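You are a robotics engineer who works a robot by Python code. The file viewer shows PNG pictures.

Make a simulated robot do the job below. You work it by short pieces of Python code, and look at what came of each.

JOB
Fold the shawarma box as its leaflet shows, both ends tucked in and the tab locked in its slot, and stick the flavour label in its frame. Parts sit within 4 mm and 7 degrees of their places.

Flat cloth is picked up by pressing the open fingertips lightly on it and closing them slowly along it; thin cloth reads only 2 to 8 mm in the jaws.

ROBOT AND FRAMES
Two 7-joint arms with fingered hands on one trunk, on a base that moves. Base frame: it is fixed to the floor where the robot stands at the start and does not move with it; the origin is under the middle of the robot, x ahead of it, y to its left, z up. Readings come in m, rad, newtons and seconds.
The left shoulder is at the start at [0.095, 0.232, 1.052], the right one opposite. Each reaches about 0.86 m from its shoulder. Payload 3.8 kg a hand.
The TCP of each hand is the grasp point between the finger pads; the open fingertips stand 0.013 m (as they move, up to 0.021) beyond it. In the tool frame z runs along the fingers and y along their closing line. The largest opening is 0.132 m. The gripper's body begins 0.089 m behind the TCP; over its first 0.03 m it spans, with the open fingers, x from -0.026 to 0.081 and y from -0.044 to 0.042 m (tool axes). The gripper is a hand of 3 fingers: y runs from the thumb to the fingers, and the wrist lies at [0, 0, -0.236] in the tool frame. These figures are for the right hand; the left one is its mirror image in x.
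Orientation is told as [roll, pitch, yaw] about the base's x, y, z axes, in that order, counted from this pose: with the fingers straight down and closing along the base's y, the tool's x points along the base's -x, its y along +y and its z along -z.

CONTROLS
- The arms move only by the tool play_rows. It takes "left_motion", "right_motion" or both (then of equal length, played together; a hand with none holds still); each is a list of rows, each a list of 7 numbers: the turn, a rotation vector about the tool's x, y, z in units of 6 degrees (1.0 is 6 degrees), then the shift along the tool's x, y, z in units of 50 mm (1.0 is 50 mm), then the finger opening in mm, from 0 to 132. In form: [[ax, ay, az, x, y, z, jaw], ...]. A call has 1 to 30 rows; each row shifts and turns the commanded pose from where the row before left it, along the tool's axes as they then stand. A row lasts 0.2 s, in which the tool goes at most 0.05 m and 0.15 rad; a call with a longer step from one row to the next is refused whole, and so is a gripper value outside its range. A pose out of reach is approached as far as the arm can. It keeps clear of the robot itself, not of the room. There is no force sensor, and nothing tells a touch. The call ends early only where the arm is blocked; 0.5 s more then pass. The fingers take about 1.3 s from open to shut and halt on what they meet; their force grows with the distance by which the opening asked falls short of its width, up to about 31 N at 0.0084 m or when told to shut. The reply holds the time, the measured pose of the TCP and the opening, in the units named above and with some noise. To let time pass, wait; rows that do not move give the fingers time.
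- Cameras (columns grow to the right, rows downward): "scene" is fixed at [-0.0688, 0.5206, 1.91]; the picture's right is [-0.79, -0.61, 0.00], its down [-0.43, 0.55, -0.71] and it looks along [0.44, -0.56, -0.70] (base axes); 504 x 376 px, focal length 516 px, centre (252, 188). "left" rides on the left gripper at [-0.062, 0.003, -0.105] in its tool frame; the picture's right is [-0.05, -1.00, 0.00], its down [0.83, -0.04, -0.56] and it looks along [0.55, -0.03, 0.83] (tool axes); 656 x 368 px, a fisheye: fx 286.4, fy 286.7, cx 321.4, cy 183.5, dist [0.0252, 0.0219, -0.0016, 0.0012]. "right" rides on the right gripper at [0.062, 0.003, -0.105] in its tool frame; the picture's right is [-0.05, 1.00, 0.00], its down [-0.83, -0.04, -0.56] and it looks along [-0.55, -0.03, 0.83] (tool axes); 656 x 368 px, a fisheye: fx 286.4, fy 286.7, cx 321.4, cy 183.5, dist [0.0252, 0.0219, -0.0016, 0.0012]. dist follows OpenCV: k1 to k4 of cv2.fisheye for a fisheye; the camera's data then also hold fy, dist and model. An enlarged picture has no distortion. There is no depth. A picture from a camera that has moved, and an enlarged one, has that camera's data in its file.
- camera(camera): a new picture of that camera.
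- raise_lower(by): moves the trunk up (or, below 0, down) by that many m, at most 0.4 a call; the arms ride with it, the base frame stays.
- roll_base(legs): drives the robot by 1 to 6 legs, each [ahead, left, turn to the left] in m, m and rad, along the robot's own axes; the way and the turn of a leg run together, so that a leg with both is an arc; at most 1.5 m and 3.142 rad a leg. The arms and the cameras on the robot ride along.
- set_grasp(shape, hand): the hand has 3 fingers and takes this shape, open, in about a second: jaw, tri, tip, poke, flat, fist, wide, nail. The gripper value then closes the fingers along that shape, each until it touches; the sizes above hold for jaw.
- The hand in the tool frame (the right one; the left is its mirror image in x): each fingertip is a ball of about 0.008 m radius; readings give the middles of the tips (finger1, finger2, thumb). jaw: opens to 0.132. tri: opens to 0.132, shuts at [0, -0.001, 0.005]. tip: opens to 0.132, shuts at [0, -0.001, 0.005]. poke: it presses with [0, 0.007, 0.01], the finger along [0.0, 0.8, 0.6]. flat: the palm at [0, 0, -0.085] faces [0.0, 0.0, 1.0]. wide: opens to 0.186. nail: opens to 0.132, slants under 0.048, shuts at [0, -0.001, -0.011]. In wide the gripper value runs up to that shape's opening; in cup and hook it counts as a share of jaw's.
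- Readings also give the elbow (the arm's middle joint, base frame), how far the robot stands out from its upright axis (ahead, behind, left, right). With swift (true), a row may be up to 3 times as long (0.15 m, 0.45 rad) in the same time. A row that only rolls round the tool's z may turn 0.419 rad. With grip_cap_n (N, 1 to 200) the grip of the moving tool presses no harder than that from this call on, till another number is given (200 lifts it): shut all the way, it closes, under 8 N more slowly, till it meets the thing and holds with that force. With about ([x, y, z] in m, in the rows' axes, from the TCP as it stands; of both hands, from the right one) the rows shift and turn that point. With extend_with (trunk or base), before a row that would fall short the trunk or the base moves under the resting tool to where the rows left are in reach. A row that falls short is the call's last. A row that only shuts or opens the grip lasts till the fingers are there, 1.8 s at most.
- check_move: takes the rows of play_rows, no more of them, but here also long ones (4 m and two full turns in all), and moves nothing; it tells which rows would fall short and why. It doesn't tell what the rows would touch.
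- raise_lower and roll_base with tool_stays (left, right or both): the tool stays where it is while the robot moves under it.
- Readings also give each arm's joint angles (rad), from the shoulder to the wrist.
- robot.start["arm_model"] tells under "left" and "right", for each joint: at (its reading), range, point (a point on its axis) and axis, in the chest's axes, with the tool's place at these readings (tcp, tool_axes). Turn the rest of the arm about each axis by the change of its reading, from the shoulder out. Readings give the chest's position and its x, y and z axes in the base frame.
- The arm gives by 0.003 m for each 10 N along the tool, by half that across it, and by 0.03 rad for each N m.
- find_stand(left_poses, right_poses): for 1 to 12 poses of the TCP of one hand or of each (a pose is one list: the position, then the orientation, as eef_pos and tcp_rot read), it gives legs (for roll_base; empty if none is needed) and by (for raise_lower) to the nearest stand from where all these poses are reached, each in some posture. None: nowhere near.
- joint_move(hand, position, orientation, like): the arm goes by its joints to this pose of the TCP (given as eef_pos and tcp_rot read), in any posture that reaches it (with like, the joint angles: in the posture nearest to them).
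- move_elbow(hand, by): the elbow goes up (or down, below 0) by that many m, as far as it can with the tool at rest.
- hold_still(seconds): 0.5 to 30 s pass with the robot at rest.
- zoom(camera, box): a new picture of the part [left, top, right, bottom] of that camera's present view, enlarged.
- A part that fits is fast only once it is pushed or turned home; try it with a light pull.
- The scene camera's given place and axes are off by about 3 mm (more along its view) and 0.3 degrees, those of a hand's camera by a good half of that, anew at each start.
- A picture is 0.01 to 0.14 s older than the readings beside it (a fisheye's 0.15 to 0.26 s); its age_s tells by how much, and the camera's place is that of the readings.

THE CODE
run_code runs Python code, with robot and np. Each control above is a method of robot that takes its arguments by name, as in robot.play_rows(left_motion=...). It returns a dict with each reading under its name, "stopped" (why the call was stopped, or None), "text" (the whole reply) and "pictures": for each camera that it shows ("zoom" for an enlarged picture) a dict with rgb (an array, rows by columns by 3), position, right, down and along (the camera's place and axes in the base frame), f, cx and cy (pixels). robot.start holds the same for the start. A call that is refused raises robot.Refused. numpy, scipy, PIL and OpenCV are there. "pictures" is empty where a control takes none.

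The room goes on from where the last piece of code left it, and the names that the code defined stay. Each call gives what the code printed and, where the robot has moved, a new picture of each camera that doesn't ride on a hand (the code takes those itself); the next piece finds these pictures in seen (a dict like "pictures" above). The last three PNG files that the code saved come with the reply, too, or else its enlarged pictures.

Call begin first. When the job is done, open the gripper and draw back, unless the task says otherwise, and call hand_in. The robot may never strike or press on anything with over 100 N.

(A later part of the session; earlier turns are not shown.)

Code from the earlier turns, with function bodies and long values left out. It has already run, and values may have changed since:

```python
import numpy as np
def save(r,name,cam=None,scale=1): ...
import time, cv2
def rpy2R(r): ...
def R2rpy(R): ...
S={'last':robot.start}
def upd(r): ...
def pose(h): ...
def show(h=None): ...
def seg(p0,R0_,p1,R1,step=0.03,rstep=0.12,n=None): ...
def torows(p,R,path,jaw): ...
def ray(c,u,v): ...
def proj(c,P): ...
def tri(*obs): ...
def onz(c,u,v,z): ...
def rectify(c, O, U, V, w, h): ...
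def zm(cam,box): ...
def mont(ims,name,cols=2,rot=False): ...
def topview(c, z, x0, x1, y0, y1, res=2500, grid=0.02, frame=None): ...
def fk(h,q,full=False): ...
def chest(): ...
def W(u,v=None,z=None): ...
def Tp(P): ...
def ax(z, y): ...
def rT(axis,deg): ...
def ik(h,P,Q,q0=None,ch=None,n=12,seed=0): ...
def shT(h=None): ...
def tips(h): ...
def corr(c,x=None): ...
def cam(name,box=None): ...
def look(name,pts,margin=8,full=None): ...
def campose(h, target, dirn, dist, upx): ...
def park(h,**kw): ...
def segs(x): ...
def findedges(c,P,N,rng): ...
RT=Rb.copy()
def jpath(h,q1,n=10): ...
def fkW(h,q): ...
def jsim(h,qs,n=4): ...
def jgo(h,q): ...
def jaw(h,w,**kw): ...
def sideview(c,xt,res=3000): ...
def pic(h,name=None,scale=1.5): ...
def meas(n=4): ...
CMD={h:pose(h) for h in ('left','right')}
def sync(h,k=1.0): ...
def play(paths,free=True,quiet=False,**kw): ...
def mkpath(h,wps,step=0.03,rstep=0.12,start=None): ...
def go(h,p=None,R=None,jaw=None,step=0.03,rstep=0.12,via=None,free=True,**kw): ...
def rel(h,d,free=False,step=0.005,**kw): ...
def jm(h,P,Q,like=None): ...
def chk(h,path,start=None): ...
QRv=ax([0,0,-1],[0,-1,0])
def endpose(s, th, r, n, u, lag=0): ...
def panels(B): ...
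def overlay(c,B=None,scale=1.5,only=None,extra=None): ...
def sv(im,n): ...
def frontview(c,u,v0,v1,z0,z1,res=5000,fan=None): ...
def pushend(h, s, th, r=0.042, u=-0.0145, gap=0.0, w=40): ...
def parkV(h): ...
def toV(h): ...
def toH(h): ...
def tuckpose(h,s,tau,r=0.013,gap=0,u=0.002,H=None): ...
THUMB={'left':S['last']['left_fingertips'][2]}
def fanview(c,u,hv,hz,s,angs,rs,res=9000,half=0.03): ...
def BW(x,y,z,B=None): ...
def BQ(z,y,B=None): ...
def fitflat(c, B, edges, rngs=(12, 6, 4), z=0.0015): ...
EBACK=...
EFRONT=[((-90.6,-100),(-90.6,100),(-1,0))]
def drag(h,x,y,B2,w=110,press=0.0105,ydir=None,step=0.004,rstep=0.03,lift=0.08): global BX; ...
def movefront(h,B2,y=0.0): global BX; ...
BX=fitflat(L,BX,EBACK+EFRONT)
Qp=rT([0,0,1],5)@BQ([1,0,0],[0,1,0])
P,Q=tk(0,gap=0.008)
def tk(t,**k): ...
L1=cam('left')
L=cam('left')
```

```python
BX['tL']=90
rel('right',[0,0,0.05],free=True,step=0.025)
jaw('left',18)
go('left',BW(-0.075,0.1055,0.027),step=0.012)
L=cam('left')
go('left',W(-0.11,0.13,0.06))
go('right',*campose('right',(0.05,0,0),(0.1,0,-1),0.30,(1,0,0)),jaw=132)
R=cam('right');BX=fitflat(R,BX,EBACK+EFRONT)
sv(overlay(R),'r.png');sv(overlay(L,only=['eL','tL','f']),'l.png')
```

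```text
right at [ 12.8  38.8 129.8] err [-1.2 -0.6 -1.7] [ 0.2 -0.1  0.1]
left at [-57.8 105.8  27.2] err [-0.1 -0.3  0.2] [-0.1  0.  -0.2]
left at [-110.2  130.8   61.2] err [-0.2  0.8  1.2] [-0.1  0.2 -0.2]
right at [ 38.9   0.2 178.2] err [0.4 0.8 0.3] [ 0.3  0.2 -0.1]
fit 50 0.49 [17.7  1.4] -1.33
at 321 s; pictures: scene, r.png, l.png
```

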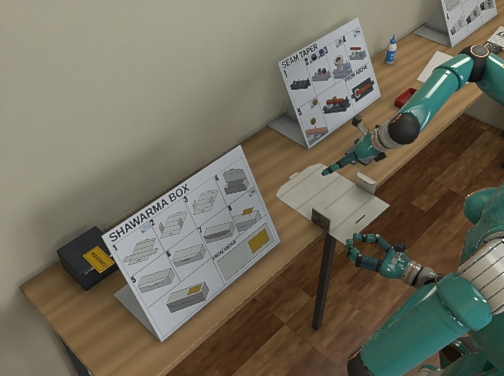

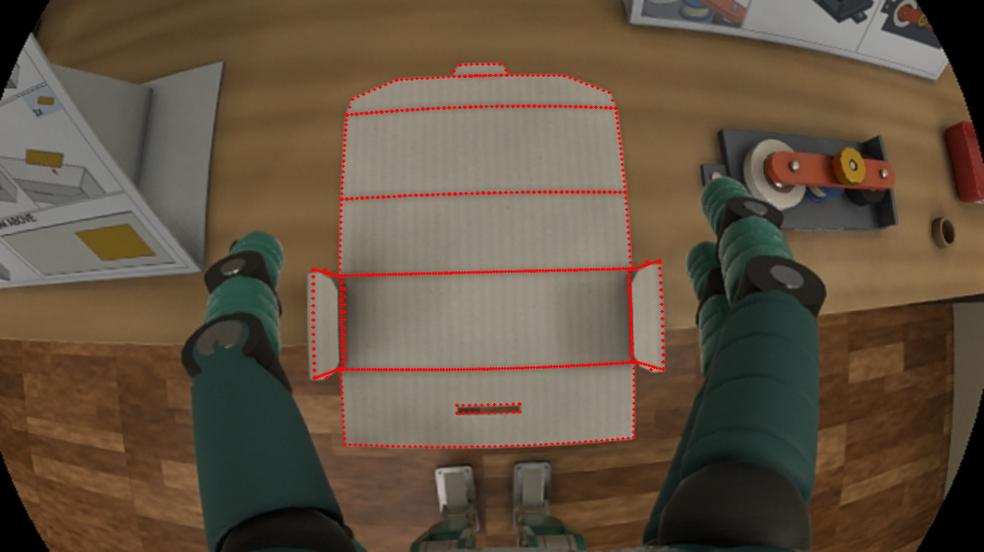

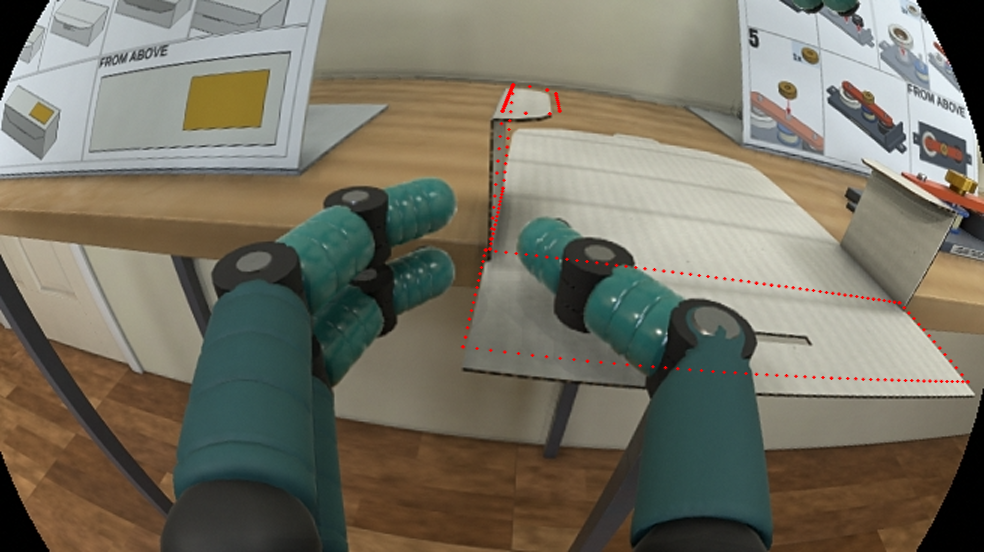

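```python
go('right',BW(0.03,0,0.13),BQ([0,-0.009,-1],[0,-1,0]),jaw=40)
go('right',BW(0.03,0,0.022),step=0.02)
go('right',BW(0.03,0,0.0115),step=0.003,free=False); print(np.round(tips('right')*1000,1).tolist())
def pushfront(th,r=0.043,gap=0,y=0.01,w=30):
    t=np.radians(th); d=np.array([-np.cos(t),0,np.sin(t)]); n=np.array([-np.sin(t),0,-np.cos(t)])
    c=np.array([-0.034,y,0.0015])+r*d+(0.0095+gap)*n
    pit=np.radians(np.clip((th-50)*0.5,0,35))
    Q=BQ([np.cos(pit),0,-np.sin(pit)],[0,1,0])
    return BW(*c)-Q@np.array([-0.012,w/2000+0.008,0.005]),Q
P,Q=pushfront(0,gap=0.012)
go('left',P,Q,jaw=30,via=[(W(-0.125,0.05,0.0),Q),(P-RT[:,0]*0.05,Q)],step=0.02)
play({'left':[pushfront(0,gap=0.004)]+[pushfront(t) for t in np.arange(0,86,5)]},free=False)
print(np.round(tips('left')*1000,1).tolist())
sv(overlay(cam('right'),dict(BX,f=85),only=['f','bot']),'r.png');pic('left')
```

```text
right at [ 46.9  -0.3 131.7] err [-0.8 -1.   1.7] [-0.1  0.3  0.5]
right at [47.5  1.  21.4] err [-0.2  0.3 -0.6] [-0.1 -0.1  0.2]
right at [49.2  0.4 13.8] err [ 1.5 -0.3  2.3] [ 0.1 -0.2  0.1]
[[61.4, -28.0, 8.2], [37.2, -27.7, 9.3], [50.7, 28.1, 9.3]]
left at [-64.5  -8.5 -33.1] err [ 0.1  1.2 -1.1] [ 0.1 -0.2  0.1]
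left at [-40.4 -12.3  33.1] err [-2.2 -2.  -0.5] [-0.1  0.  -0.1]
[[-31.3, 10.0, 42.6], [-39.2, 11.2, 21.0], [-37.4, -35.7, 32.4]]
at 333 s; pictures: scene, r.png, l.png
```

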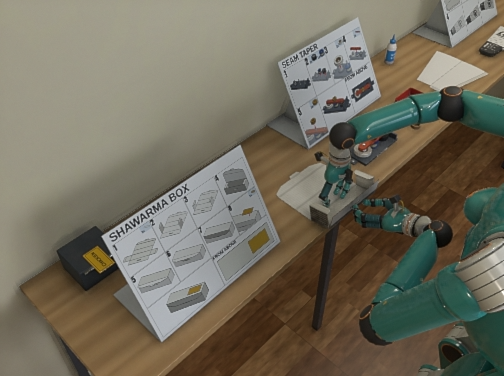

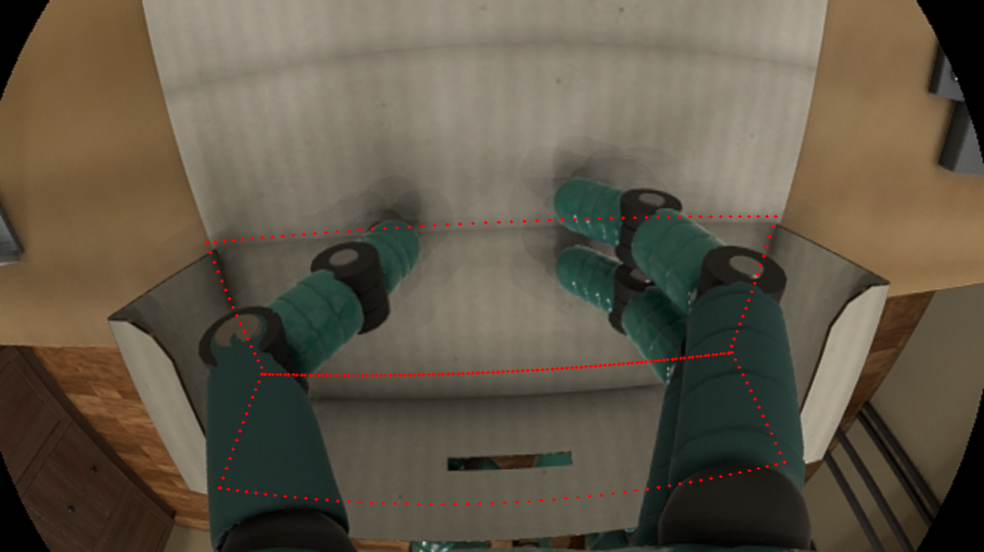

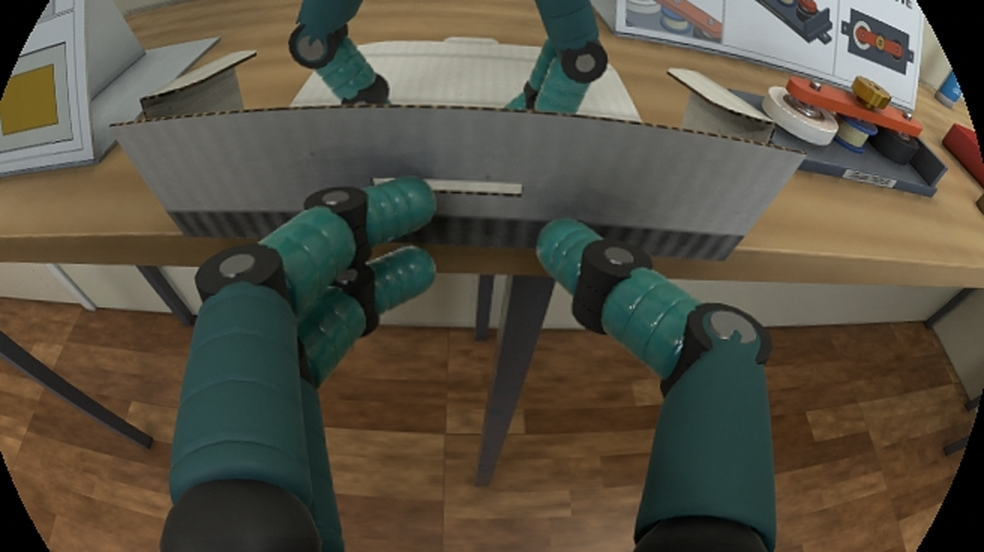

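```python
play({'left':[pushfront(t) for t in np.arange(78,25,-8)]})
rel('right',[0,0,0.012])
R=cam('right'); BX=fitflat(R,BX,EBACK[:2]+[((189.8,28),(189.8,60),(1,0))]*0+[((45,106.3),(155,106.3),(0,1))]) if 0 else BX
sv(overlay(R,dict(BX,f=45),only=['f','bot','b']),'a.png')
go('right',BW(0.002,0,0.022),step=0.01)
go('right',BW(0.002,0,0.0105),step=0.003,free=False); print(np.round(tips('right')*1000,1).tolist())
play({'left':[pushfront(t) for t in np.arange(35,91,5)]},free=False)
print(np.round(tips('left')*1000,1).tolist())
sv(overlay(cam('right'),dict(BX,f=90),only=['f','bot','b']),'r.png');sv(overlay(cam('left'),dict(BX,f=90),only=['f','slot']),'l.png')
```

```text
left at [-63.5 -11.2   2.2] err [ 0.  -1.5 -0.6] [ 0.  -0.   0.1]
right at [47.9  1.  24.7] err [0.2 0.3 1.2] [ 0.1 -0.2  0.2]
right at [19.9  1.5 23. ] err [0.2 0.1 1. ] [-0.  -0.3 -0. ]
right at [20.6  2.  14.3] err [0.9 0.6 3.8] [0.1 0.  0.1]
[[31.8, -25.4, 9.9], [8.7, -26.3, 9.7], [21.4, 29.6, 10.2]]
left at [-38.2 -10.2  34.2] err [-3.3  0.2 -0.7] [-0.2 -0.   0.3]
[[-29.7, 12.6, 43.2], [-37.7, 13.2, 22.1], [-35.1, -33.7, 33.3]]
at 341 s; pictures: scene, a.png, r.png, l.png
```

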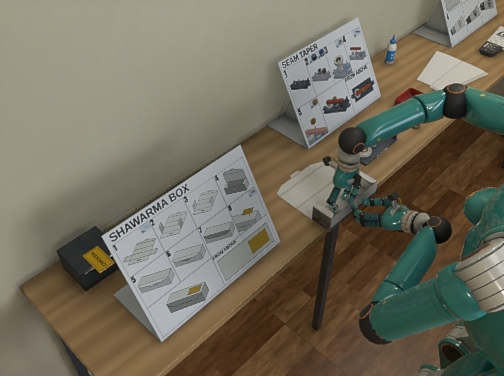

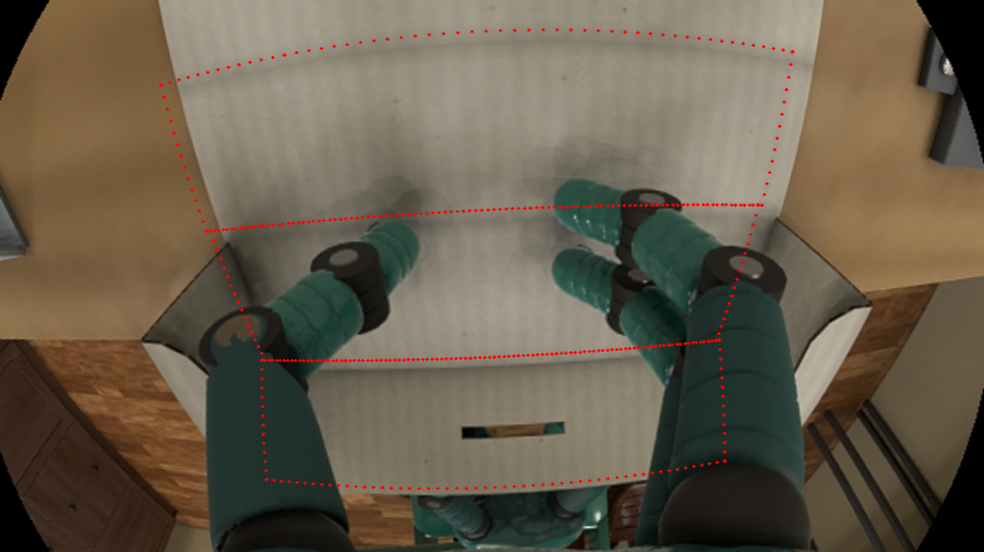

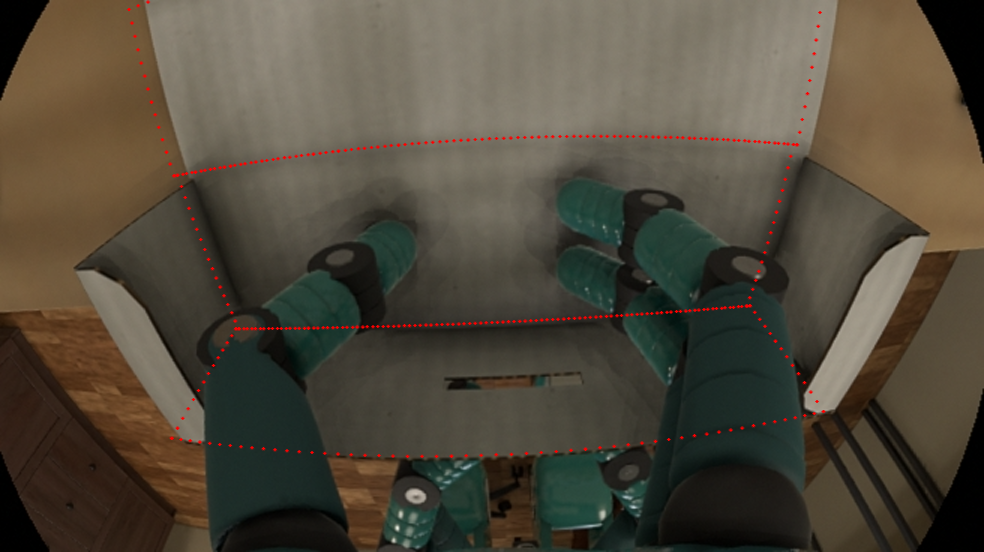

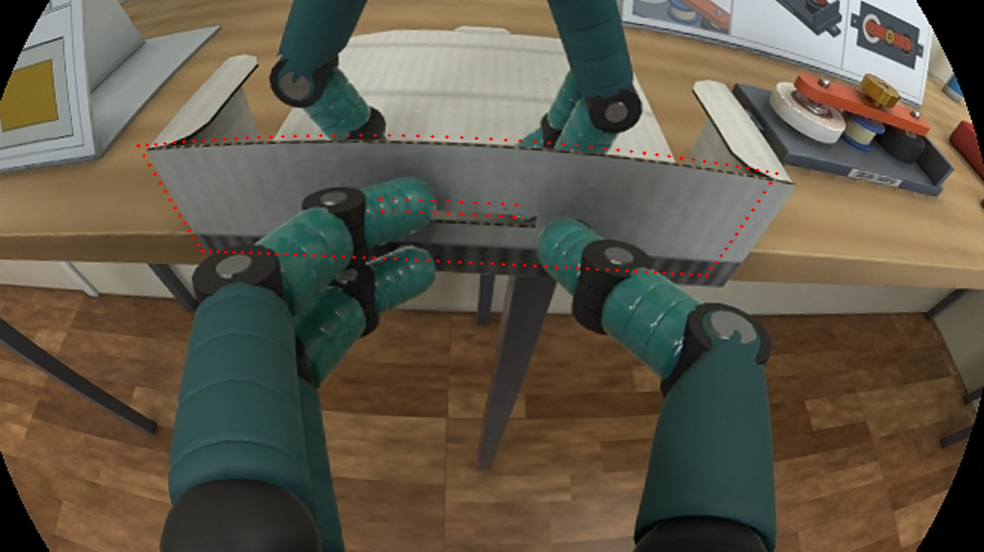

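```python
R1=cam('right',[440,130,640,330]);L1=cam('left',[440,40,560,160])
play({'left':[pushfront(t) for t in (92,94,94)]},free=False); print(np.round(tips('left')*1000,1).tolist())
R2=cam('right',[440,130,640,330]);L2=cam('left',[440,40,560,160])
mont([c['rgb'] for c in (R1,L1,R2,L2)],'a.png')
```

```text
left at [-33.8 -11.2  35.7] err [-1.6 -0.8 -0.1] [-0.  -0.2  0.3]
[[-25.1, 11.5, 44.5], [-33.7, 12.3, 23.6], [-30.8, -34.7, 34.6]]
at 343 s; pictures: scene, a.png
```

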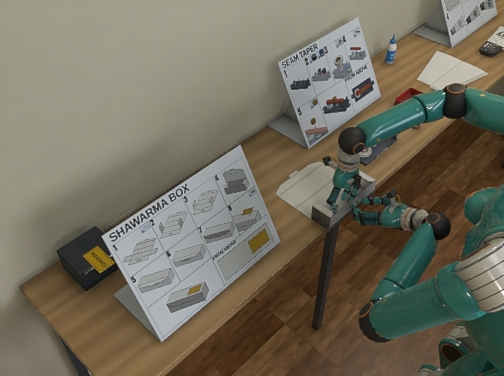

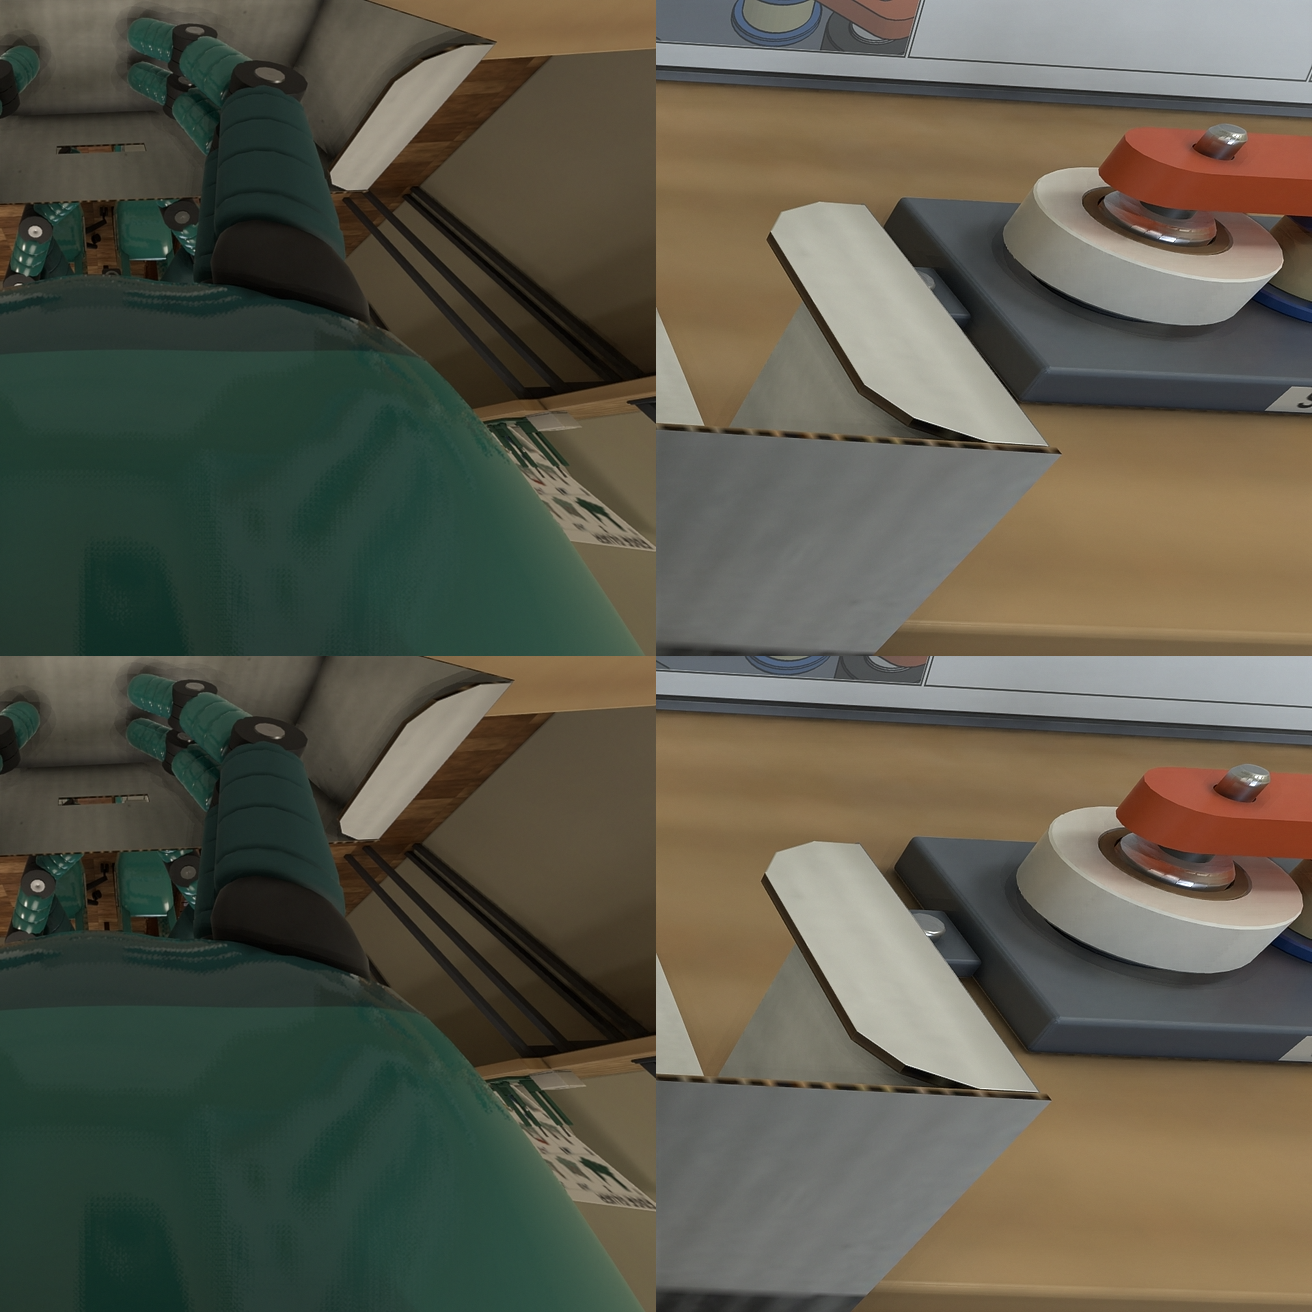

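```python
play({'left':[pushfront(t) for t in np.arange(86,35,-7)]})
go('left',W(-0.13,0.10,0.06),via=[(CMD['left'][0]-RT[:,0]*0.04,None)])
rel('right',[0,0,0.012]);rel('right',[0,0,0.10],free=True,step=0.03)
go('right',*campose('right',(0.05,0,0),(0.1,0,-1),0.30,(1,0,0)),jaw=132)
R=cam('right');BX=fitflat(R,dict(BX,u=0.018,v=-0.004),EBACK)
BX['f']=55
sv(overlay(R),'r.png');L=cam('left');sv(overlay(L),'l.png')
```

```text
left at [-61.1 -11.2   8.1] err [ 0.5 -1.5  0.3] [ 0.   0.2 -0.1]
left at [-129.2   99.4   60.2] err [ 0.8 -0.6  0.2] [0.  0.2 0.1]
right at [20.9  0.7 22.7] err [ 1.2 -0.7  0.2] [-0.   0.   0.1]
right at [ 20.    1.9 122.5] err [0.3 0.6 0. ] [-0.  -0.1  0.1]
right at [ 39.5  -1.5 177.1] err [ 1.  -0.8 -0.8] [-0.1  0.4 -0.2]
fit 40 0.08 [17.1 -7.1] -0.41
at 351 s; pictures: scene, r.png, l.png
```

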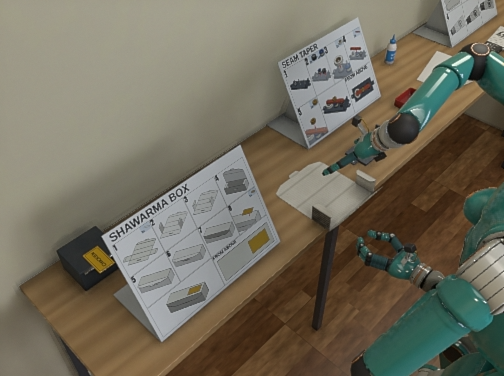

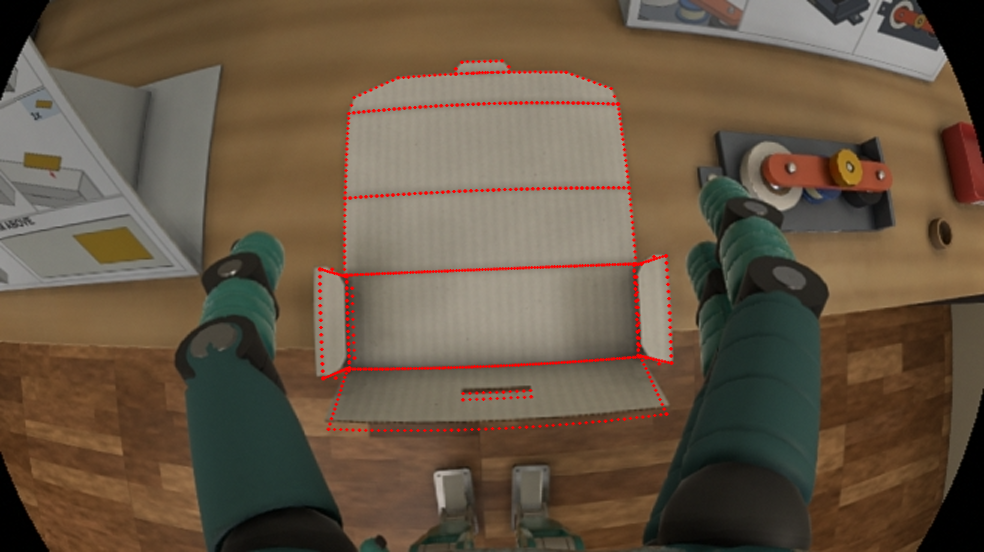

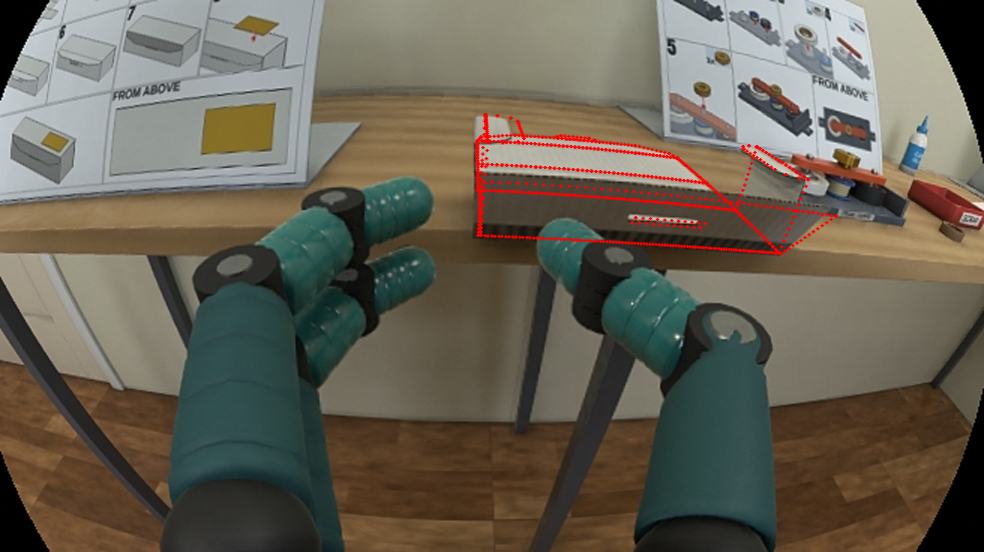

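```python
BX['f']=60
go('left',W(-0.11,0.22,0.07),ax([1,-0.2,0],[0,1,0]))
def frontgrip(B,r=0.047):
    t=np.radians(B['f']); d=np.array([-np.cos(t),0,np.sin(t)]); n=np.array([np.sin(t),0,np.cos(t)])
    c=np.array([-0.034,0,0.0015])+r*d-0.00075*n
    return BW(*c,B),BQ(-d,-n,B)
def turnpath(B,B2,fn,n=30,cx=0.05):
    C=lambda B:np.array([B['u']+cx*np.cos(np.radians(B['yaw'])),B['v']+cx*np.sin(np.radians(B['yaw']))])
    out=[]
    for t in np.linspace(0,1,n+1)[1:]:
        yaw=B['yaw']+(B2['yaw']-B['yaw'])*t; c=C(B)+(C(B2)-C(B))*t
        out.append(fn(dict(B,yaw=yaw,u=c[0]-cx*np.cos(np.radians(yaw)),v=c[1]-cx*np.sin(np.radians(yaw)))))
    return out
B2=dict(BX,u=0.081,v=-0.01,yaw=90)
P,Q=frontgrip(BX,0.09)
chk('right',[(P,Q)]+[frontgrip(BX)]+turnpath(BX,B2,frontgrip,n=10))
```

```text
left at [-108.6  219.7   70.4] err [ 1.4 -0.3  0.4] [-0.   0.2 -0.1]
['every row is in reach', 'right fingertips at the last pose, as now bent (base frame): [[0.42, -0.607, 0.802], [0.396, -0.604, 0.802], [0.422, -0.478, 0.878]]']
at 352 s; pictures: scene
```

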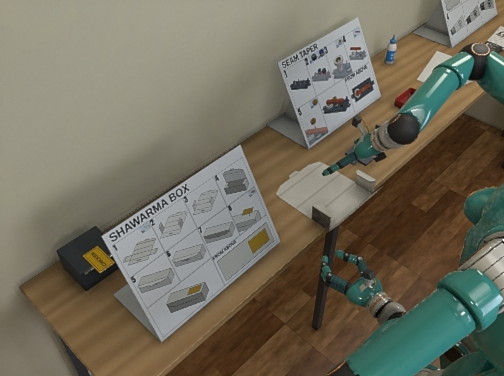

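```python
P,Q=frontgrip(BX,0.10)
go('right',P,Q,jaw=22,via=[(P+[0,0,0.06],Q)])
go('right',*frontgrip(BX),step=0.012)
print(np.round(tips('right')*1000,1).tolist())
sv(overlay(cam('right'),only=['f','slot']),'r.png');pic('left')
```

```text
right at [-68.8  -4.7  86.1] err [-1.2  1.7 -1.6] [-0.1  0.1 -0.2]
right at [-40.   -6.4  43.4] err [1.  0.3 1.6] [-0.1  0.3 -0.2]
[[-53.9, -18.3, 29.4], [-54.0, 6.0, 29.0], [-20.2, -7.3, 49.8]]
at 357 s; pictures: scene, r.png, l.png
```

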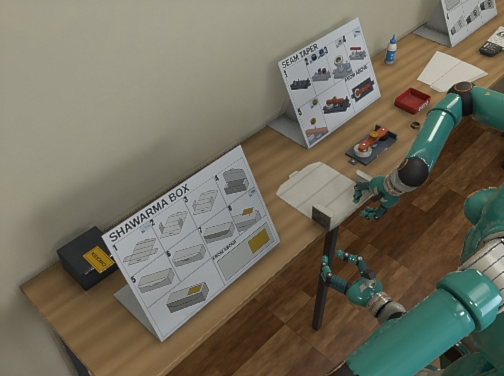

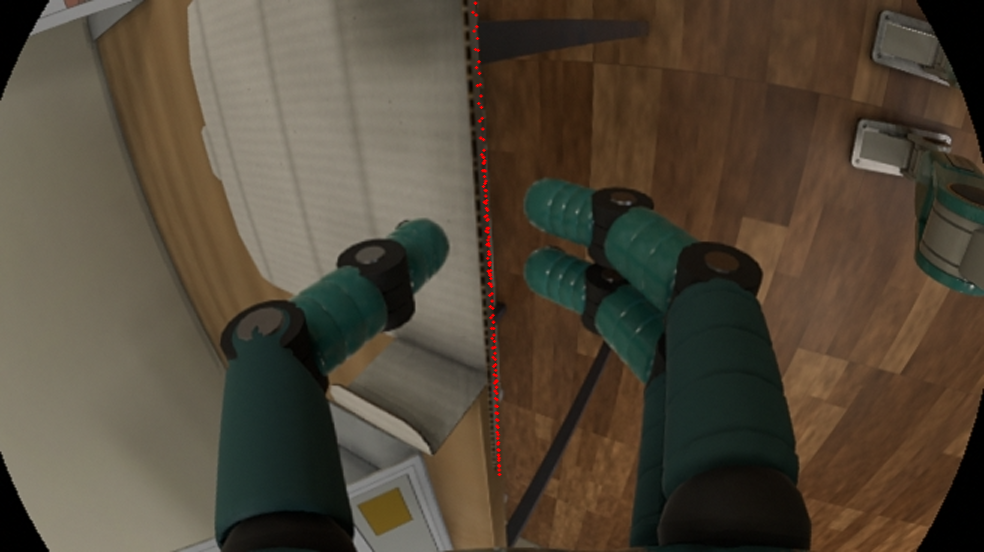

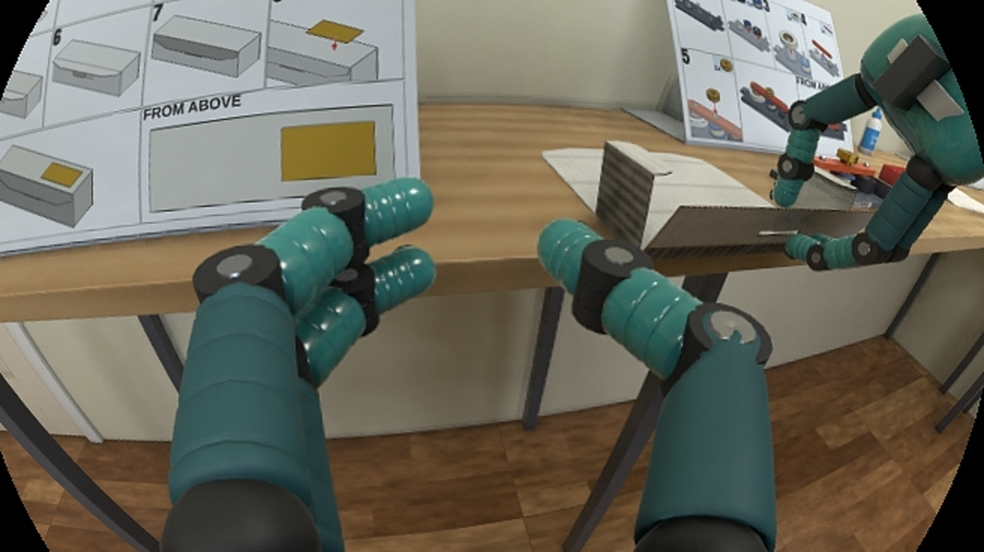

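```python
jaw('right',0,grip_cap_n=12)
B0=dict(BX); TP=turnpath(B0,B2,lambda B:B,n=36)
play({'right':[frontgrip(B) for B in TP[:18]]},free=False); BX=TP[17]
sv(overlay(cam('left')),'l.png'); sv(overlay(cam('scene',[262,145,412,257]),scale=2),'z.png')
```

```text
right at [ -2.2 -60.6  42.8] err [ 0.5 -0.7  1. ] [0.1 0.1 0.3]
at 363 s; pictures: scene, l.png, z.png
```

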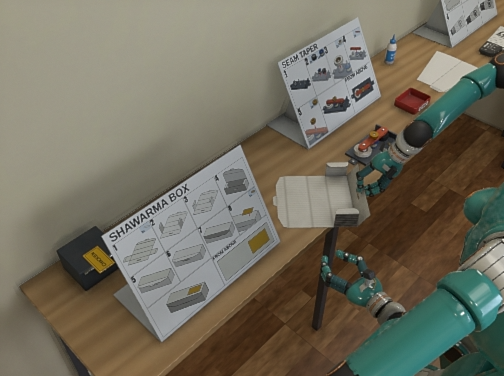

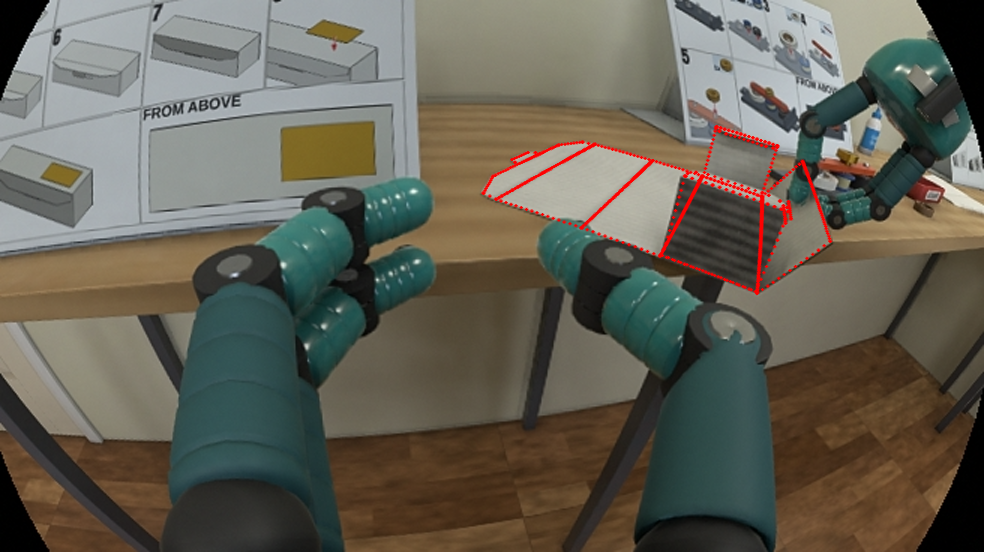

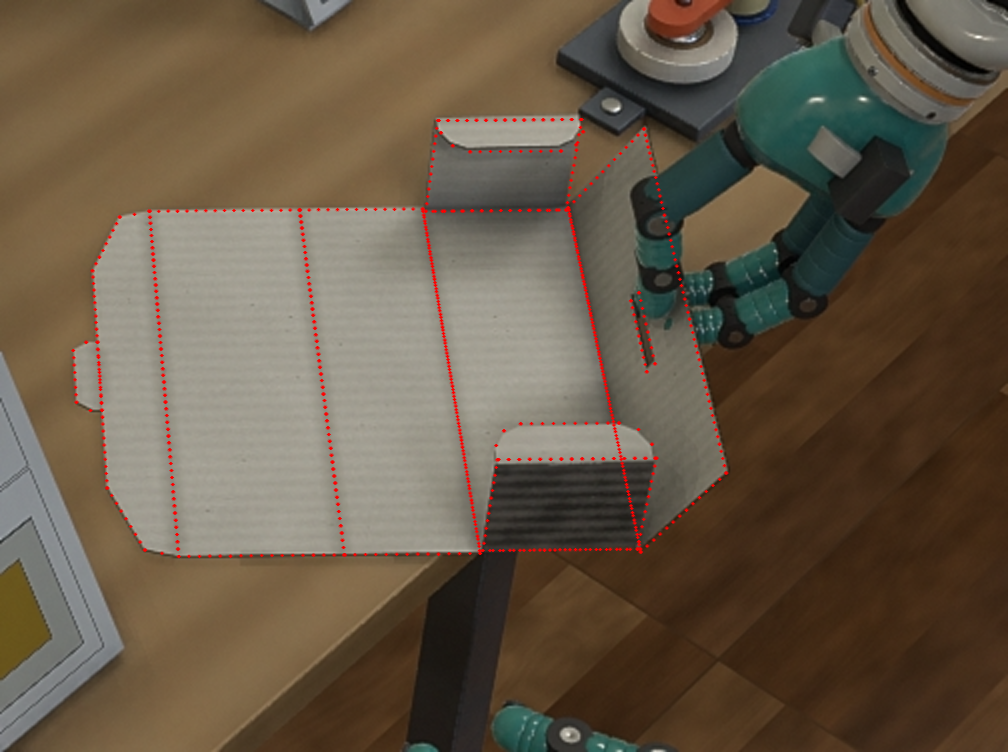

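```python
play({'right':[frontgrip(B) for B in TP[18:]]},free=False); BX=dict(TP[-1])
jaw('right',22)
go('right',*frontgrip(BX,0.10),step=0.015)
go('right',*campose('right',(0.081,0.03,0),(0.1,0.1,-1),0.30,(1,0,0)),jaw=132,via=[(CMD['right'][0]+[0,0,0.06],None)])
R=cam('right');BX=fitflat(R,BX,EBACK)
sv(overlay(R),'r.png')
```

```text
right at [ 82.3 -68.7  41.1] err [ 1.3 -0.6 -0.7] [0.1 0.1 0.2]
right at [ 81.8 -94.3  87.9] err [0.8 0.3 0.2] [0.3 0.1 0.2]
right at [ 68.8  11.  177.4] err [-0.8 -0.6  0.4] [ 0.  -0.3 -0. ]
fit 40 0.15 [ 84.2 -11.2] 90.0
at 371 s; pictures: scene, r.png
```

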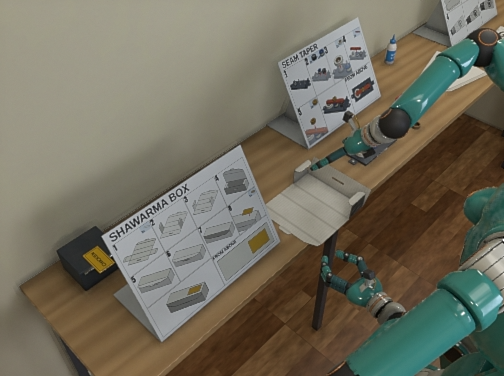

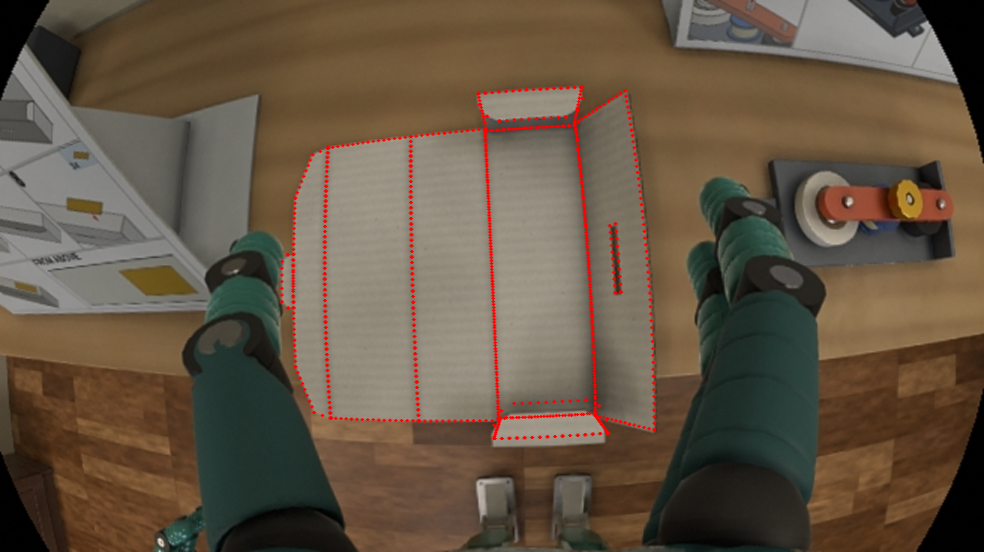

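```python
Qh=BQ([0,0.006,-1],[0,1,0])
go('right',BW(-0.002,0.006,0.13),Qh,jaw=66)
go('right',BW(-0.002,0.006,0.025),step=0.02)
go('right',BW(-0.002,0.006,0.0105),step=0.003,free=False); print(np.round(tips('right')*1000,1).tolist())
def pushback(th,r=0.046,gap=0,y=0.0967,w=60):
    t=np.radians(th); d=np.array([np.cos(t),0,np.sin(t)]); n=np.array([np.sin(t),0,-np.cos(t)])
    c=np.array([0.034,y,0.0015])+r*d+(0.0095+gap)*n
    a=np.radians(25)
    Q=BQ([-np.sin(a),-np.cos(a),0],[1,0,0])
    return BW(*c)-Q@np.array([-0.012,w/2000+0.008,0.005]),Q
P,Q=pushback(0,gap=0.010)
chk('left',[(P-RT[:,0]*0.05,Q),(P,Q)]+[pushback(t) for t in (0,30,60,90)])
go('left',P,Q,jaw=60,via=[(P-RT[:,0]*0.05,Q)],step=0.02)
print(np.round(tips('left')*1000,1).tolist())
pic('left');pic('right')
```

```text
right at [ 78.1 -13.8 129.8] err [-0.1 -0.5 -0.2] [0.2 0.1 0.1]
right at [ 78.6 -14.4  24.3] err [ 0.4 -1.2 -0.7] [0.2 0.  0.1]
right at [ 78.4 -13.   14.6] err [0.2 0.2 4.1] [0.1 0.1 0.1]
[[37.3, -24.6, 9.8], [37.4, -1.3, 10.9], [119.9, -12.9, 10.6]]
['every row is in reach', 'left fingertips at the last pose, as now bent (base frame): [[0.325, -0.447, 0.849], [0.325, -0.447, 0.825], [0.3, -0.486, 0.837]]']
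left at [-32.2  36.4 -30.5] err [ 0.9 -0.  -0.5] [ 0.2 -0.1  0.2]
[[-12.1, 68.9, -19.2], [-11.6, 68.9, -43.1], [-44.3, -0.3, -30.4]]
at 381 s; pictures: scene, l.png, r.png
```

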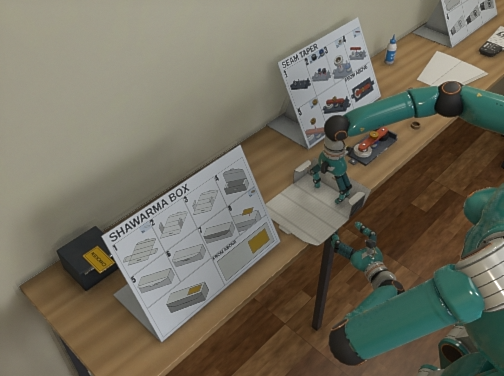

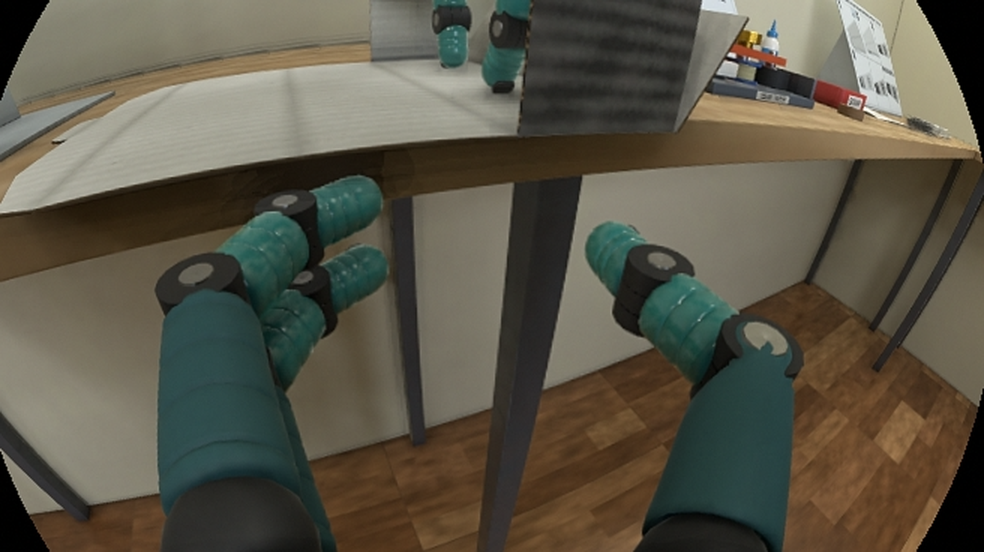

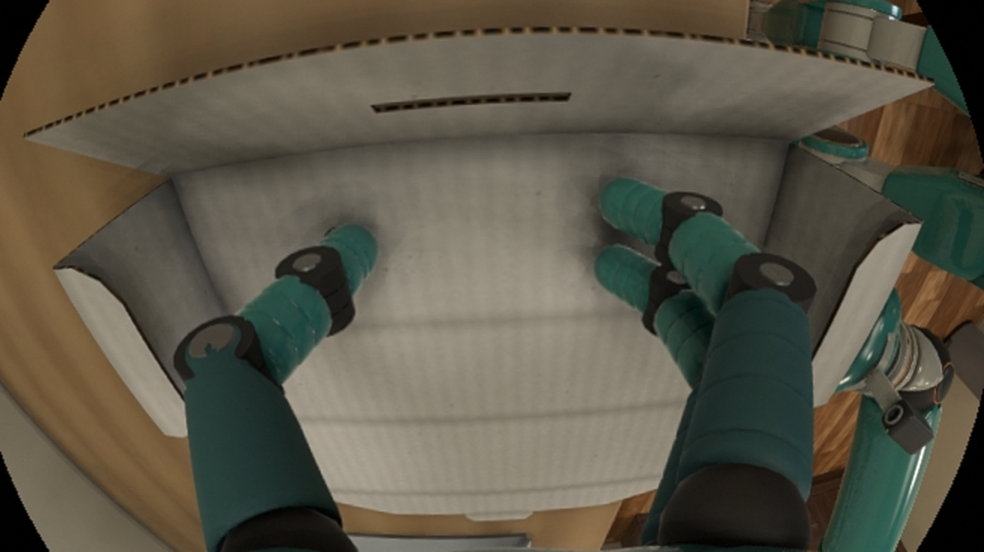

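```python
play({'left':[pushback(0,gap=0.004)]+[pushback(t) for t in np.arange(0,51,4)]},free=False)
sv(overlay(cam('left'),dict(BX,b=48)),'l.png');sv(overlay(cam('right'),dict(BX,b=48)),'r.png')
```

```text
left at [-32.1  29.4  17.1] err [ 1.1  1.1 -0.2] [-0.  -0.   0.4]
at 384 s; pictures: scene, l.png, r.png
```

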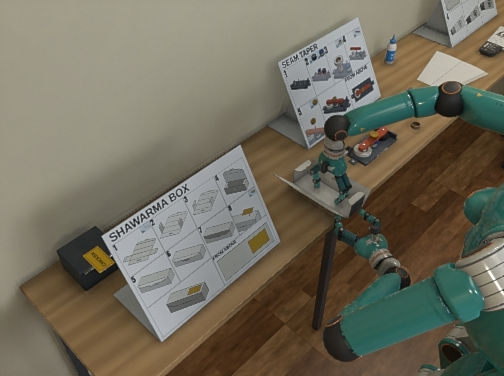

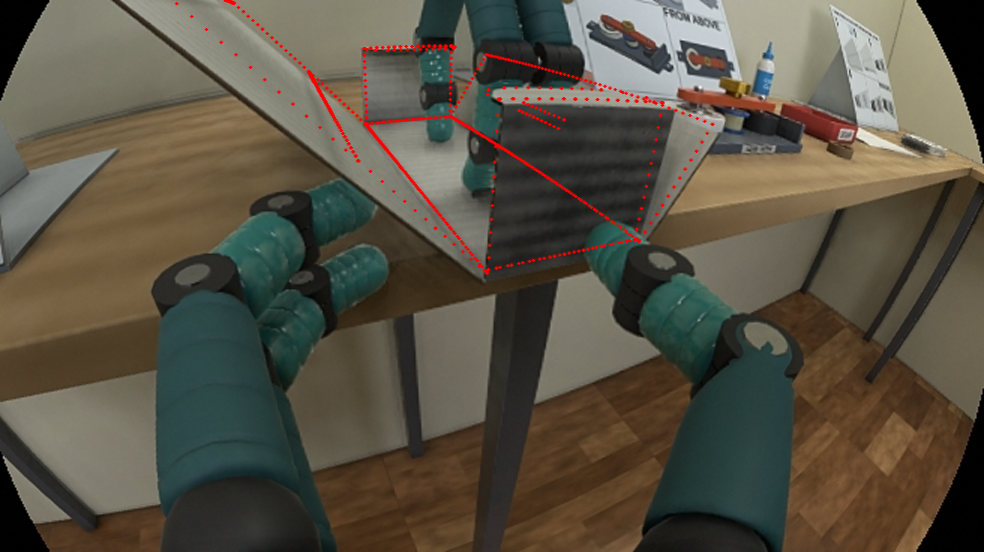

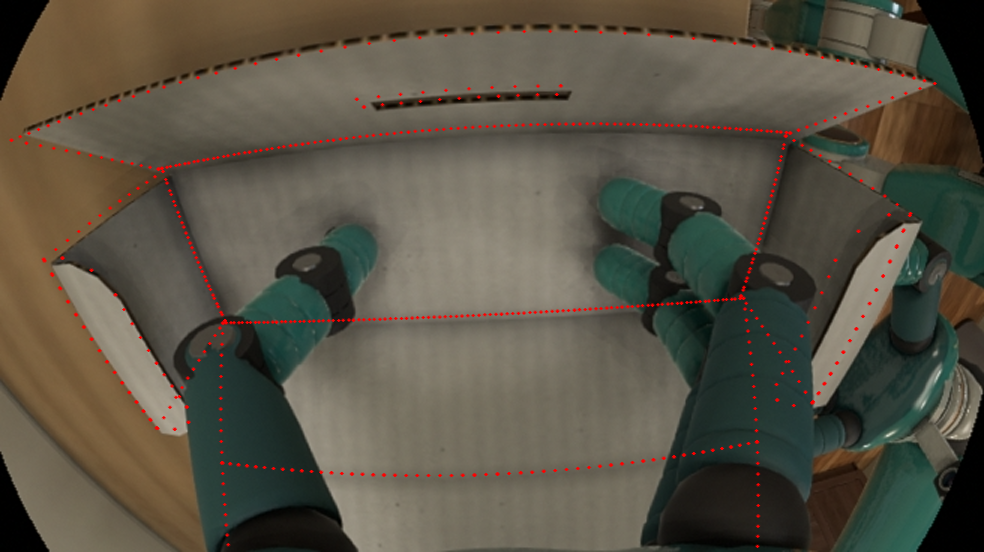

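```python
play({'left':[pushback(t) for t in list(np.arange(52,89,4))+[90,90]]},free=False)
BX['u']=0.0818
sv(overlay(cam('left'),dict(BX,b=90),only=['b','l','p','eL']),'l.png');sv(overlay(cam('right'),dict(BX,b=90),only=['b','bot','f']),'r.png')
```

```text
left at [-33.4   1.7  35.6] err [-0.2  1.7  0.1] [ 0.1 -0.1  0.4]
at 387 s; pictures: scene, l.png, r.png
```

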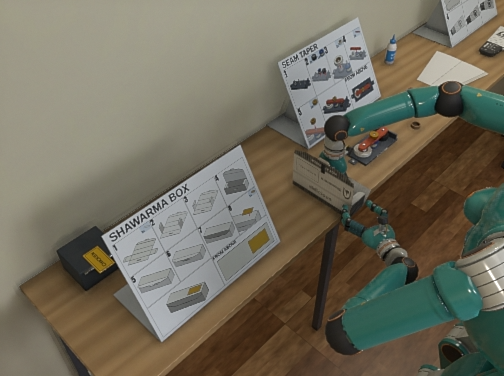

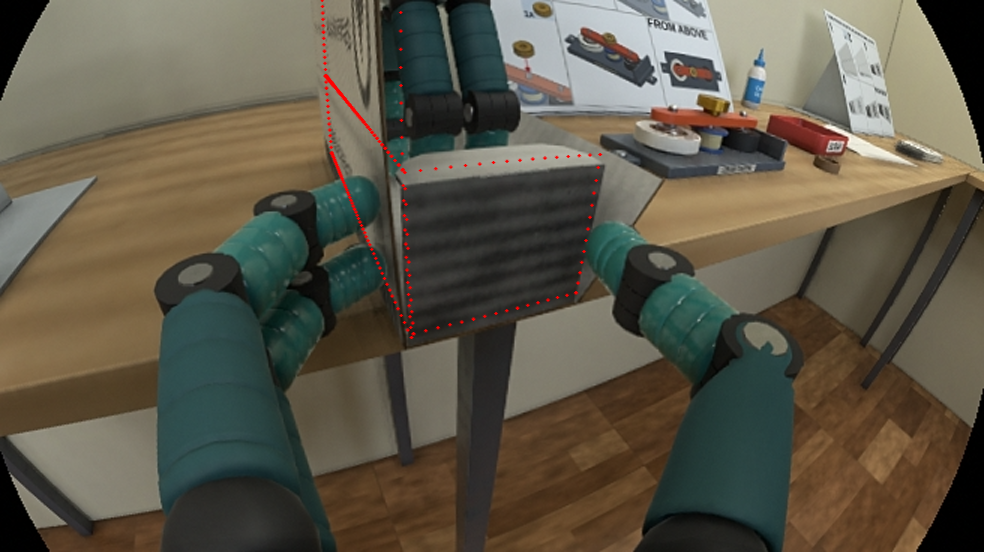

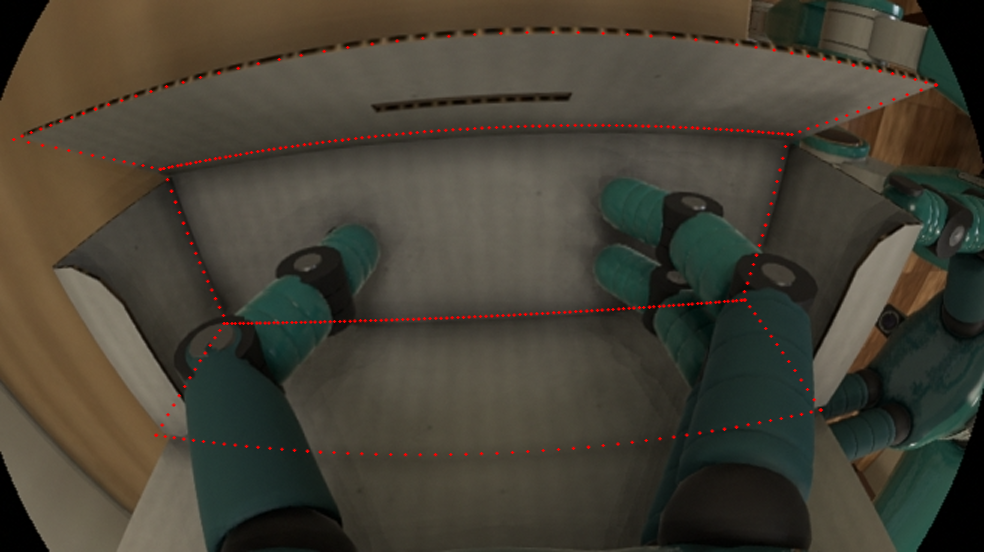

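```python
BX['z']=-0.0007
play({'left':[pushback(t) for t in np.arange(84,38,-6)]})
go('left',CMD['left'][0]-RT[:,0]*0.05)
Qg=BQ([0,-1,0],[1,0,0])
go('left',BW(0.0,0.16,0.03),Qg,jaw=132)
L=cam('left'); BX['b']=55
sv(overlay(L),'l.png')
im=frontview(L,BX['u']-0.1063,-0.09,0.15,-0.02,0.14,res=4000,fan=(BX['v']+0.034,0,1,range(40,101,10)))
sv(im,'a.png')
Zs=cam('scene',[285,140,385,215]);sv(cv2.resize(Zs['rgb'],None,fx=2,fy=2),'z.png')
```

```text
left at [-34.1  31.6  12.6] err [ 1.4  0.6 -0.6] [ 0.  -0.   0.3]
left at [-86.1  31.3  13.7] err [-1.   0.1  0.7] [ 0.2 -0.1  0.3]
left at [-78.8 -10.7  29.1] err [-0.6  0.5 -0.9] [-0.1  0.1 -0.4]
at 391 s; pictures: scene, l.png, a.png, z.png
```

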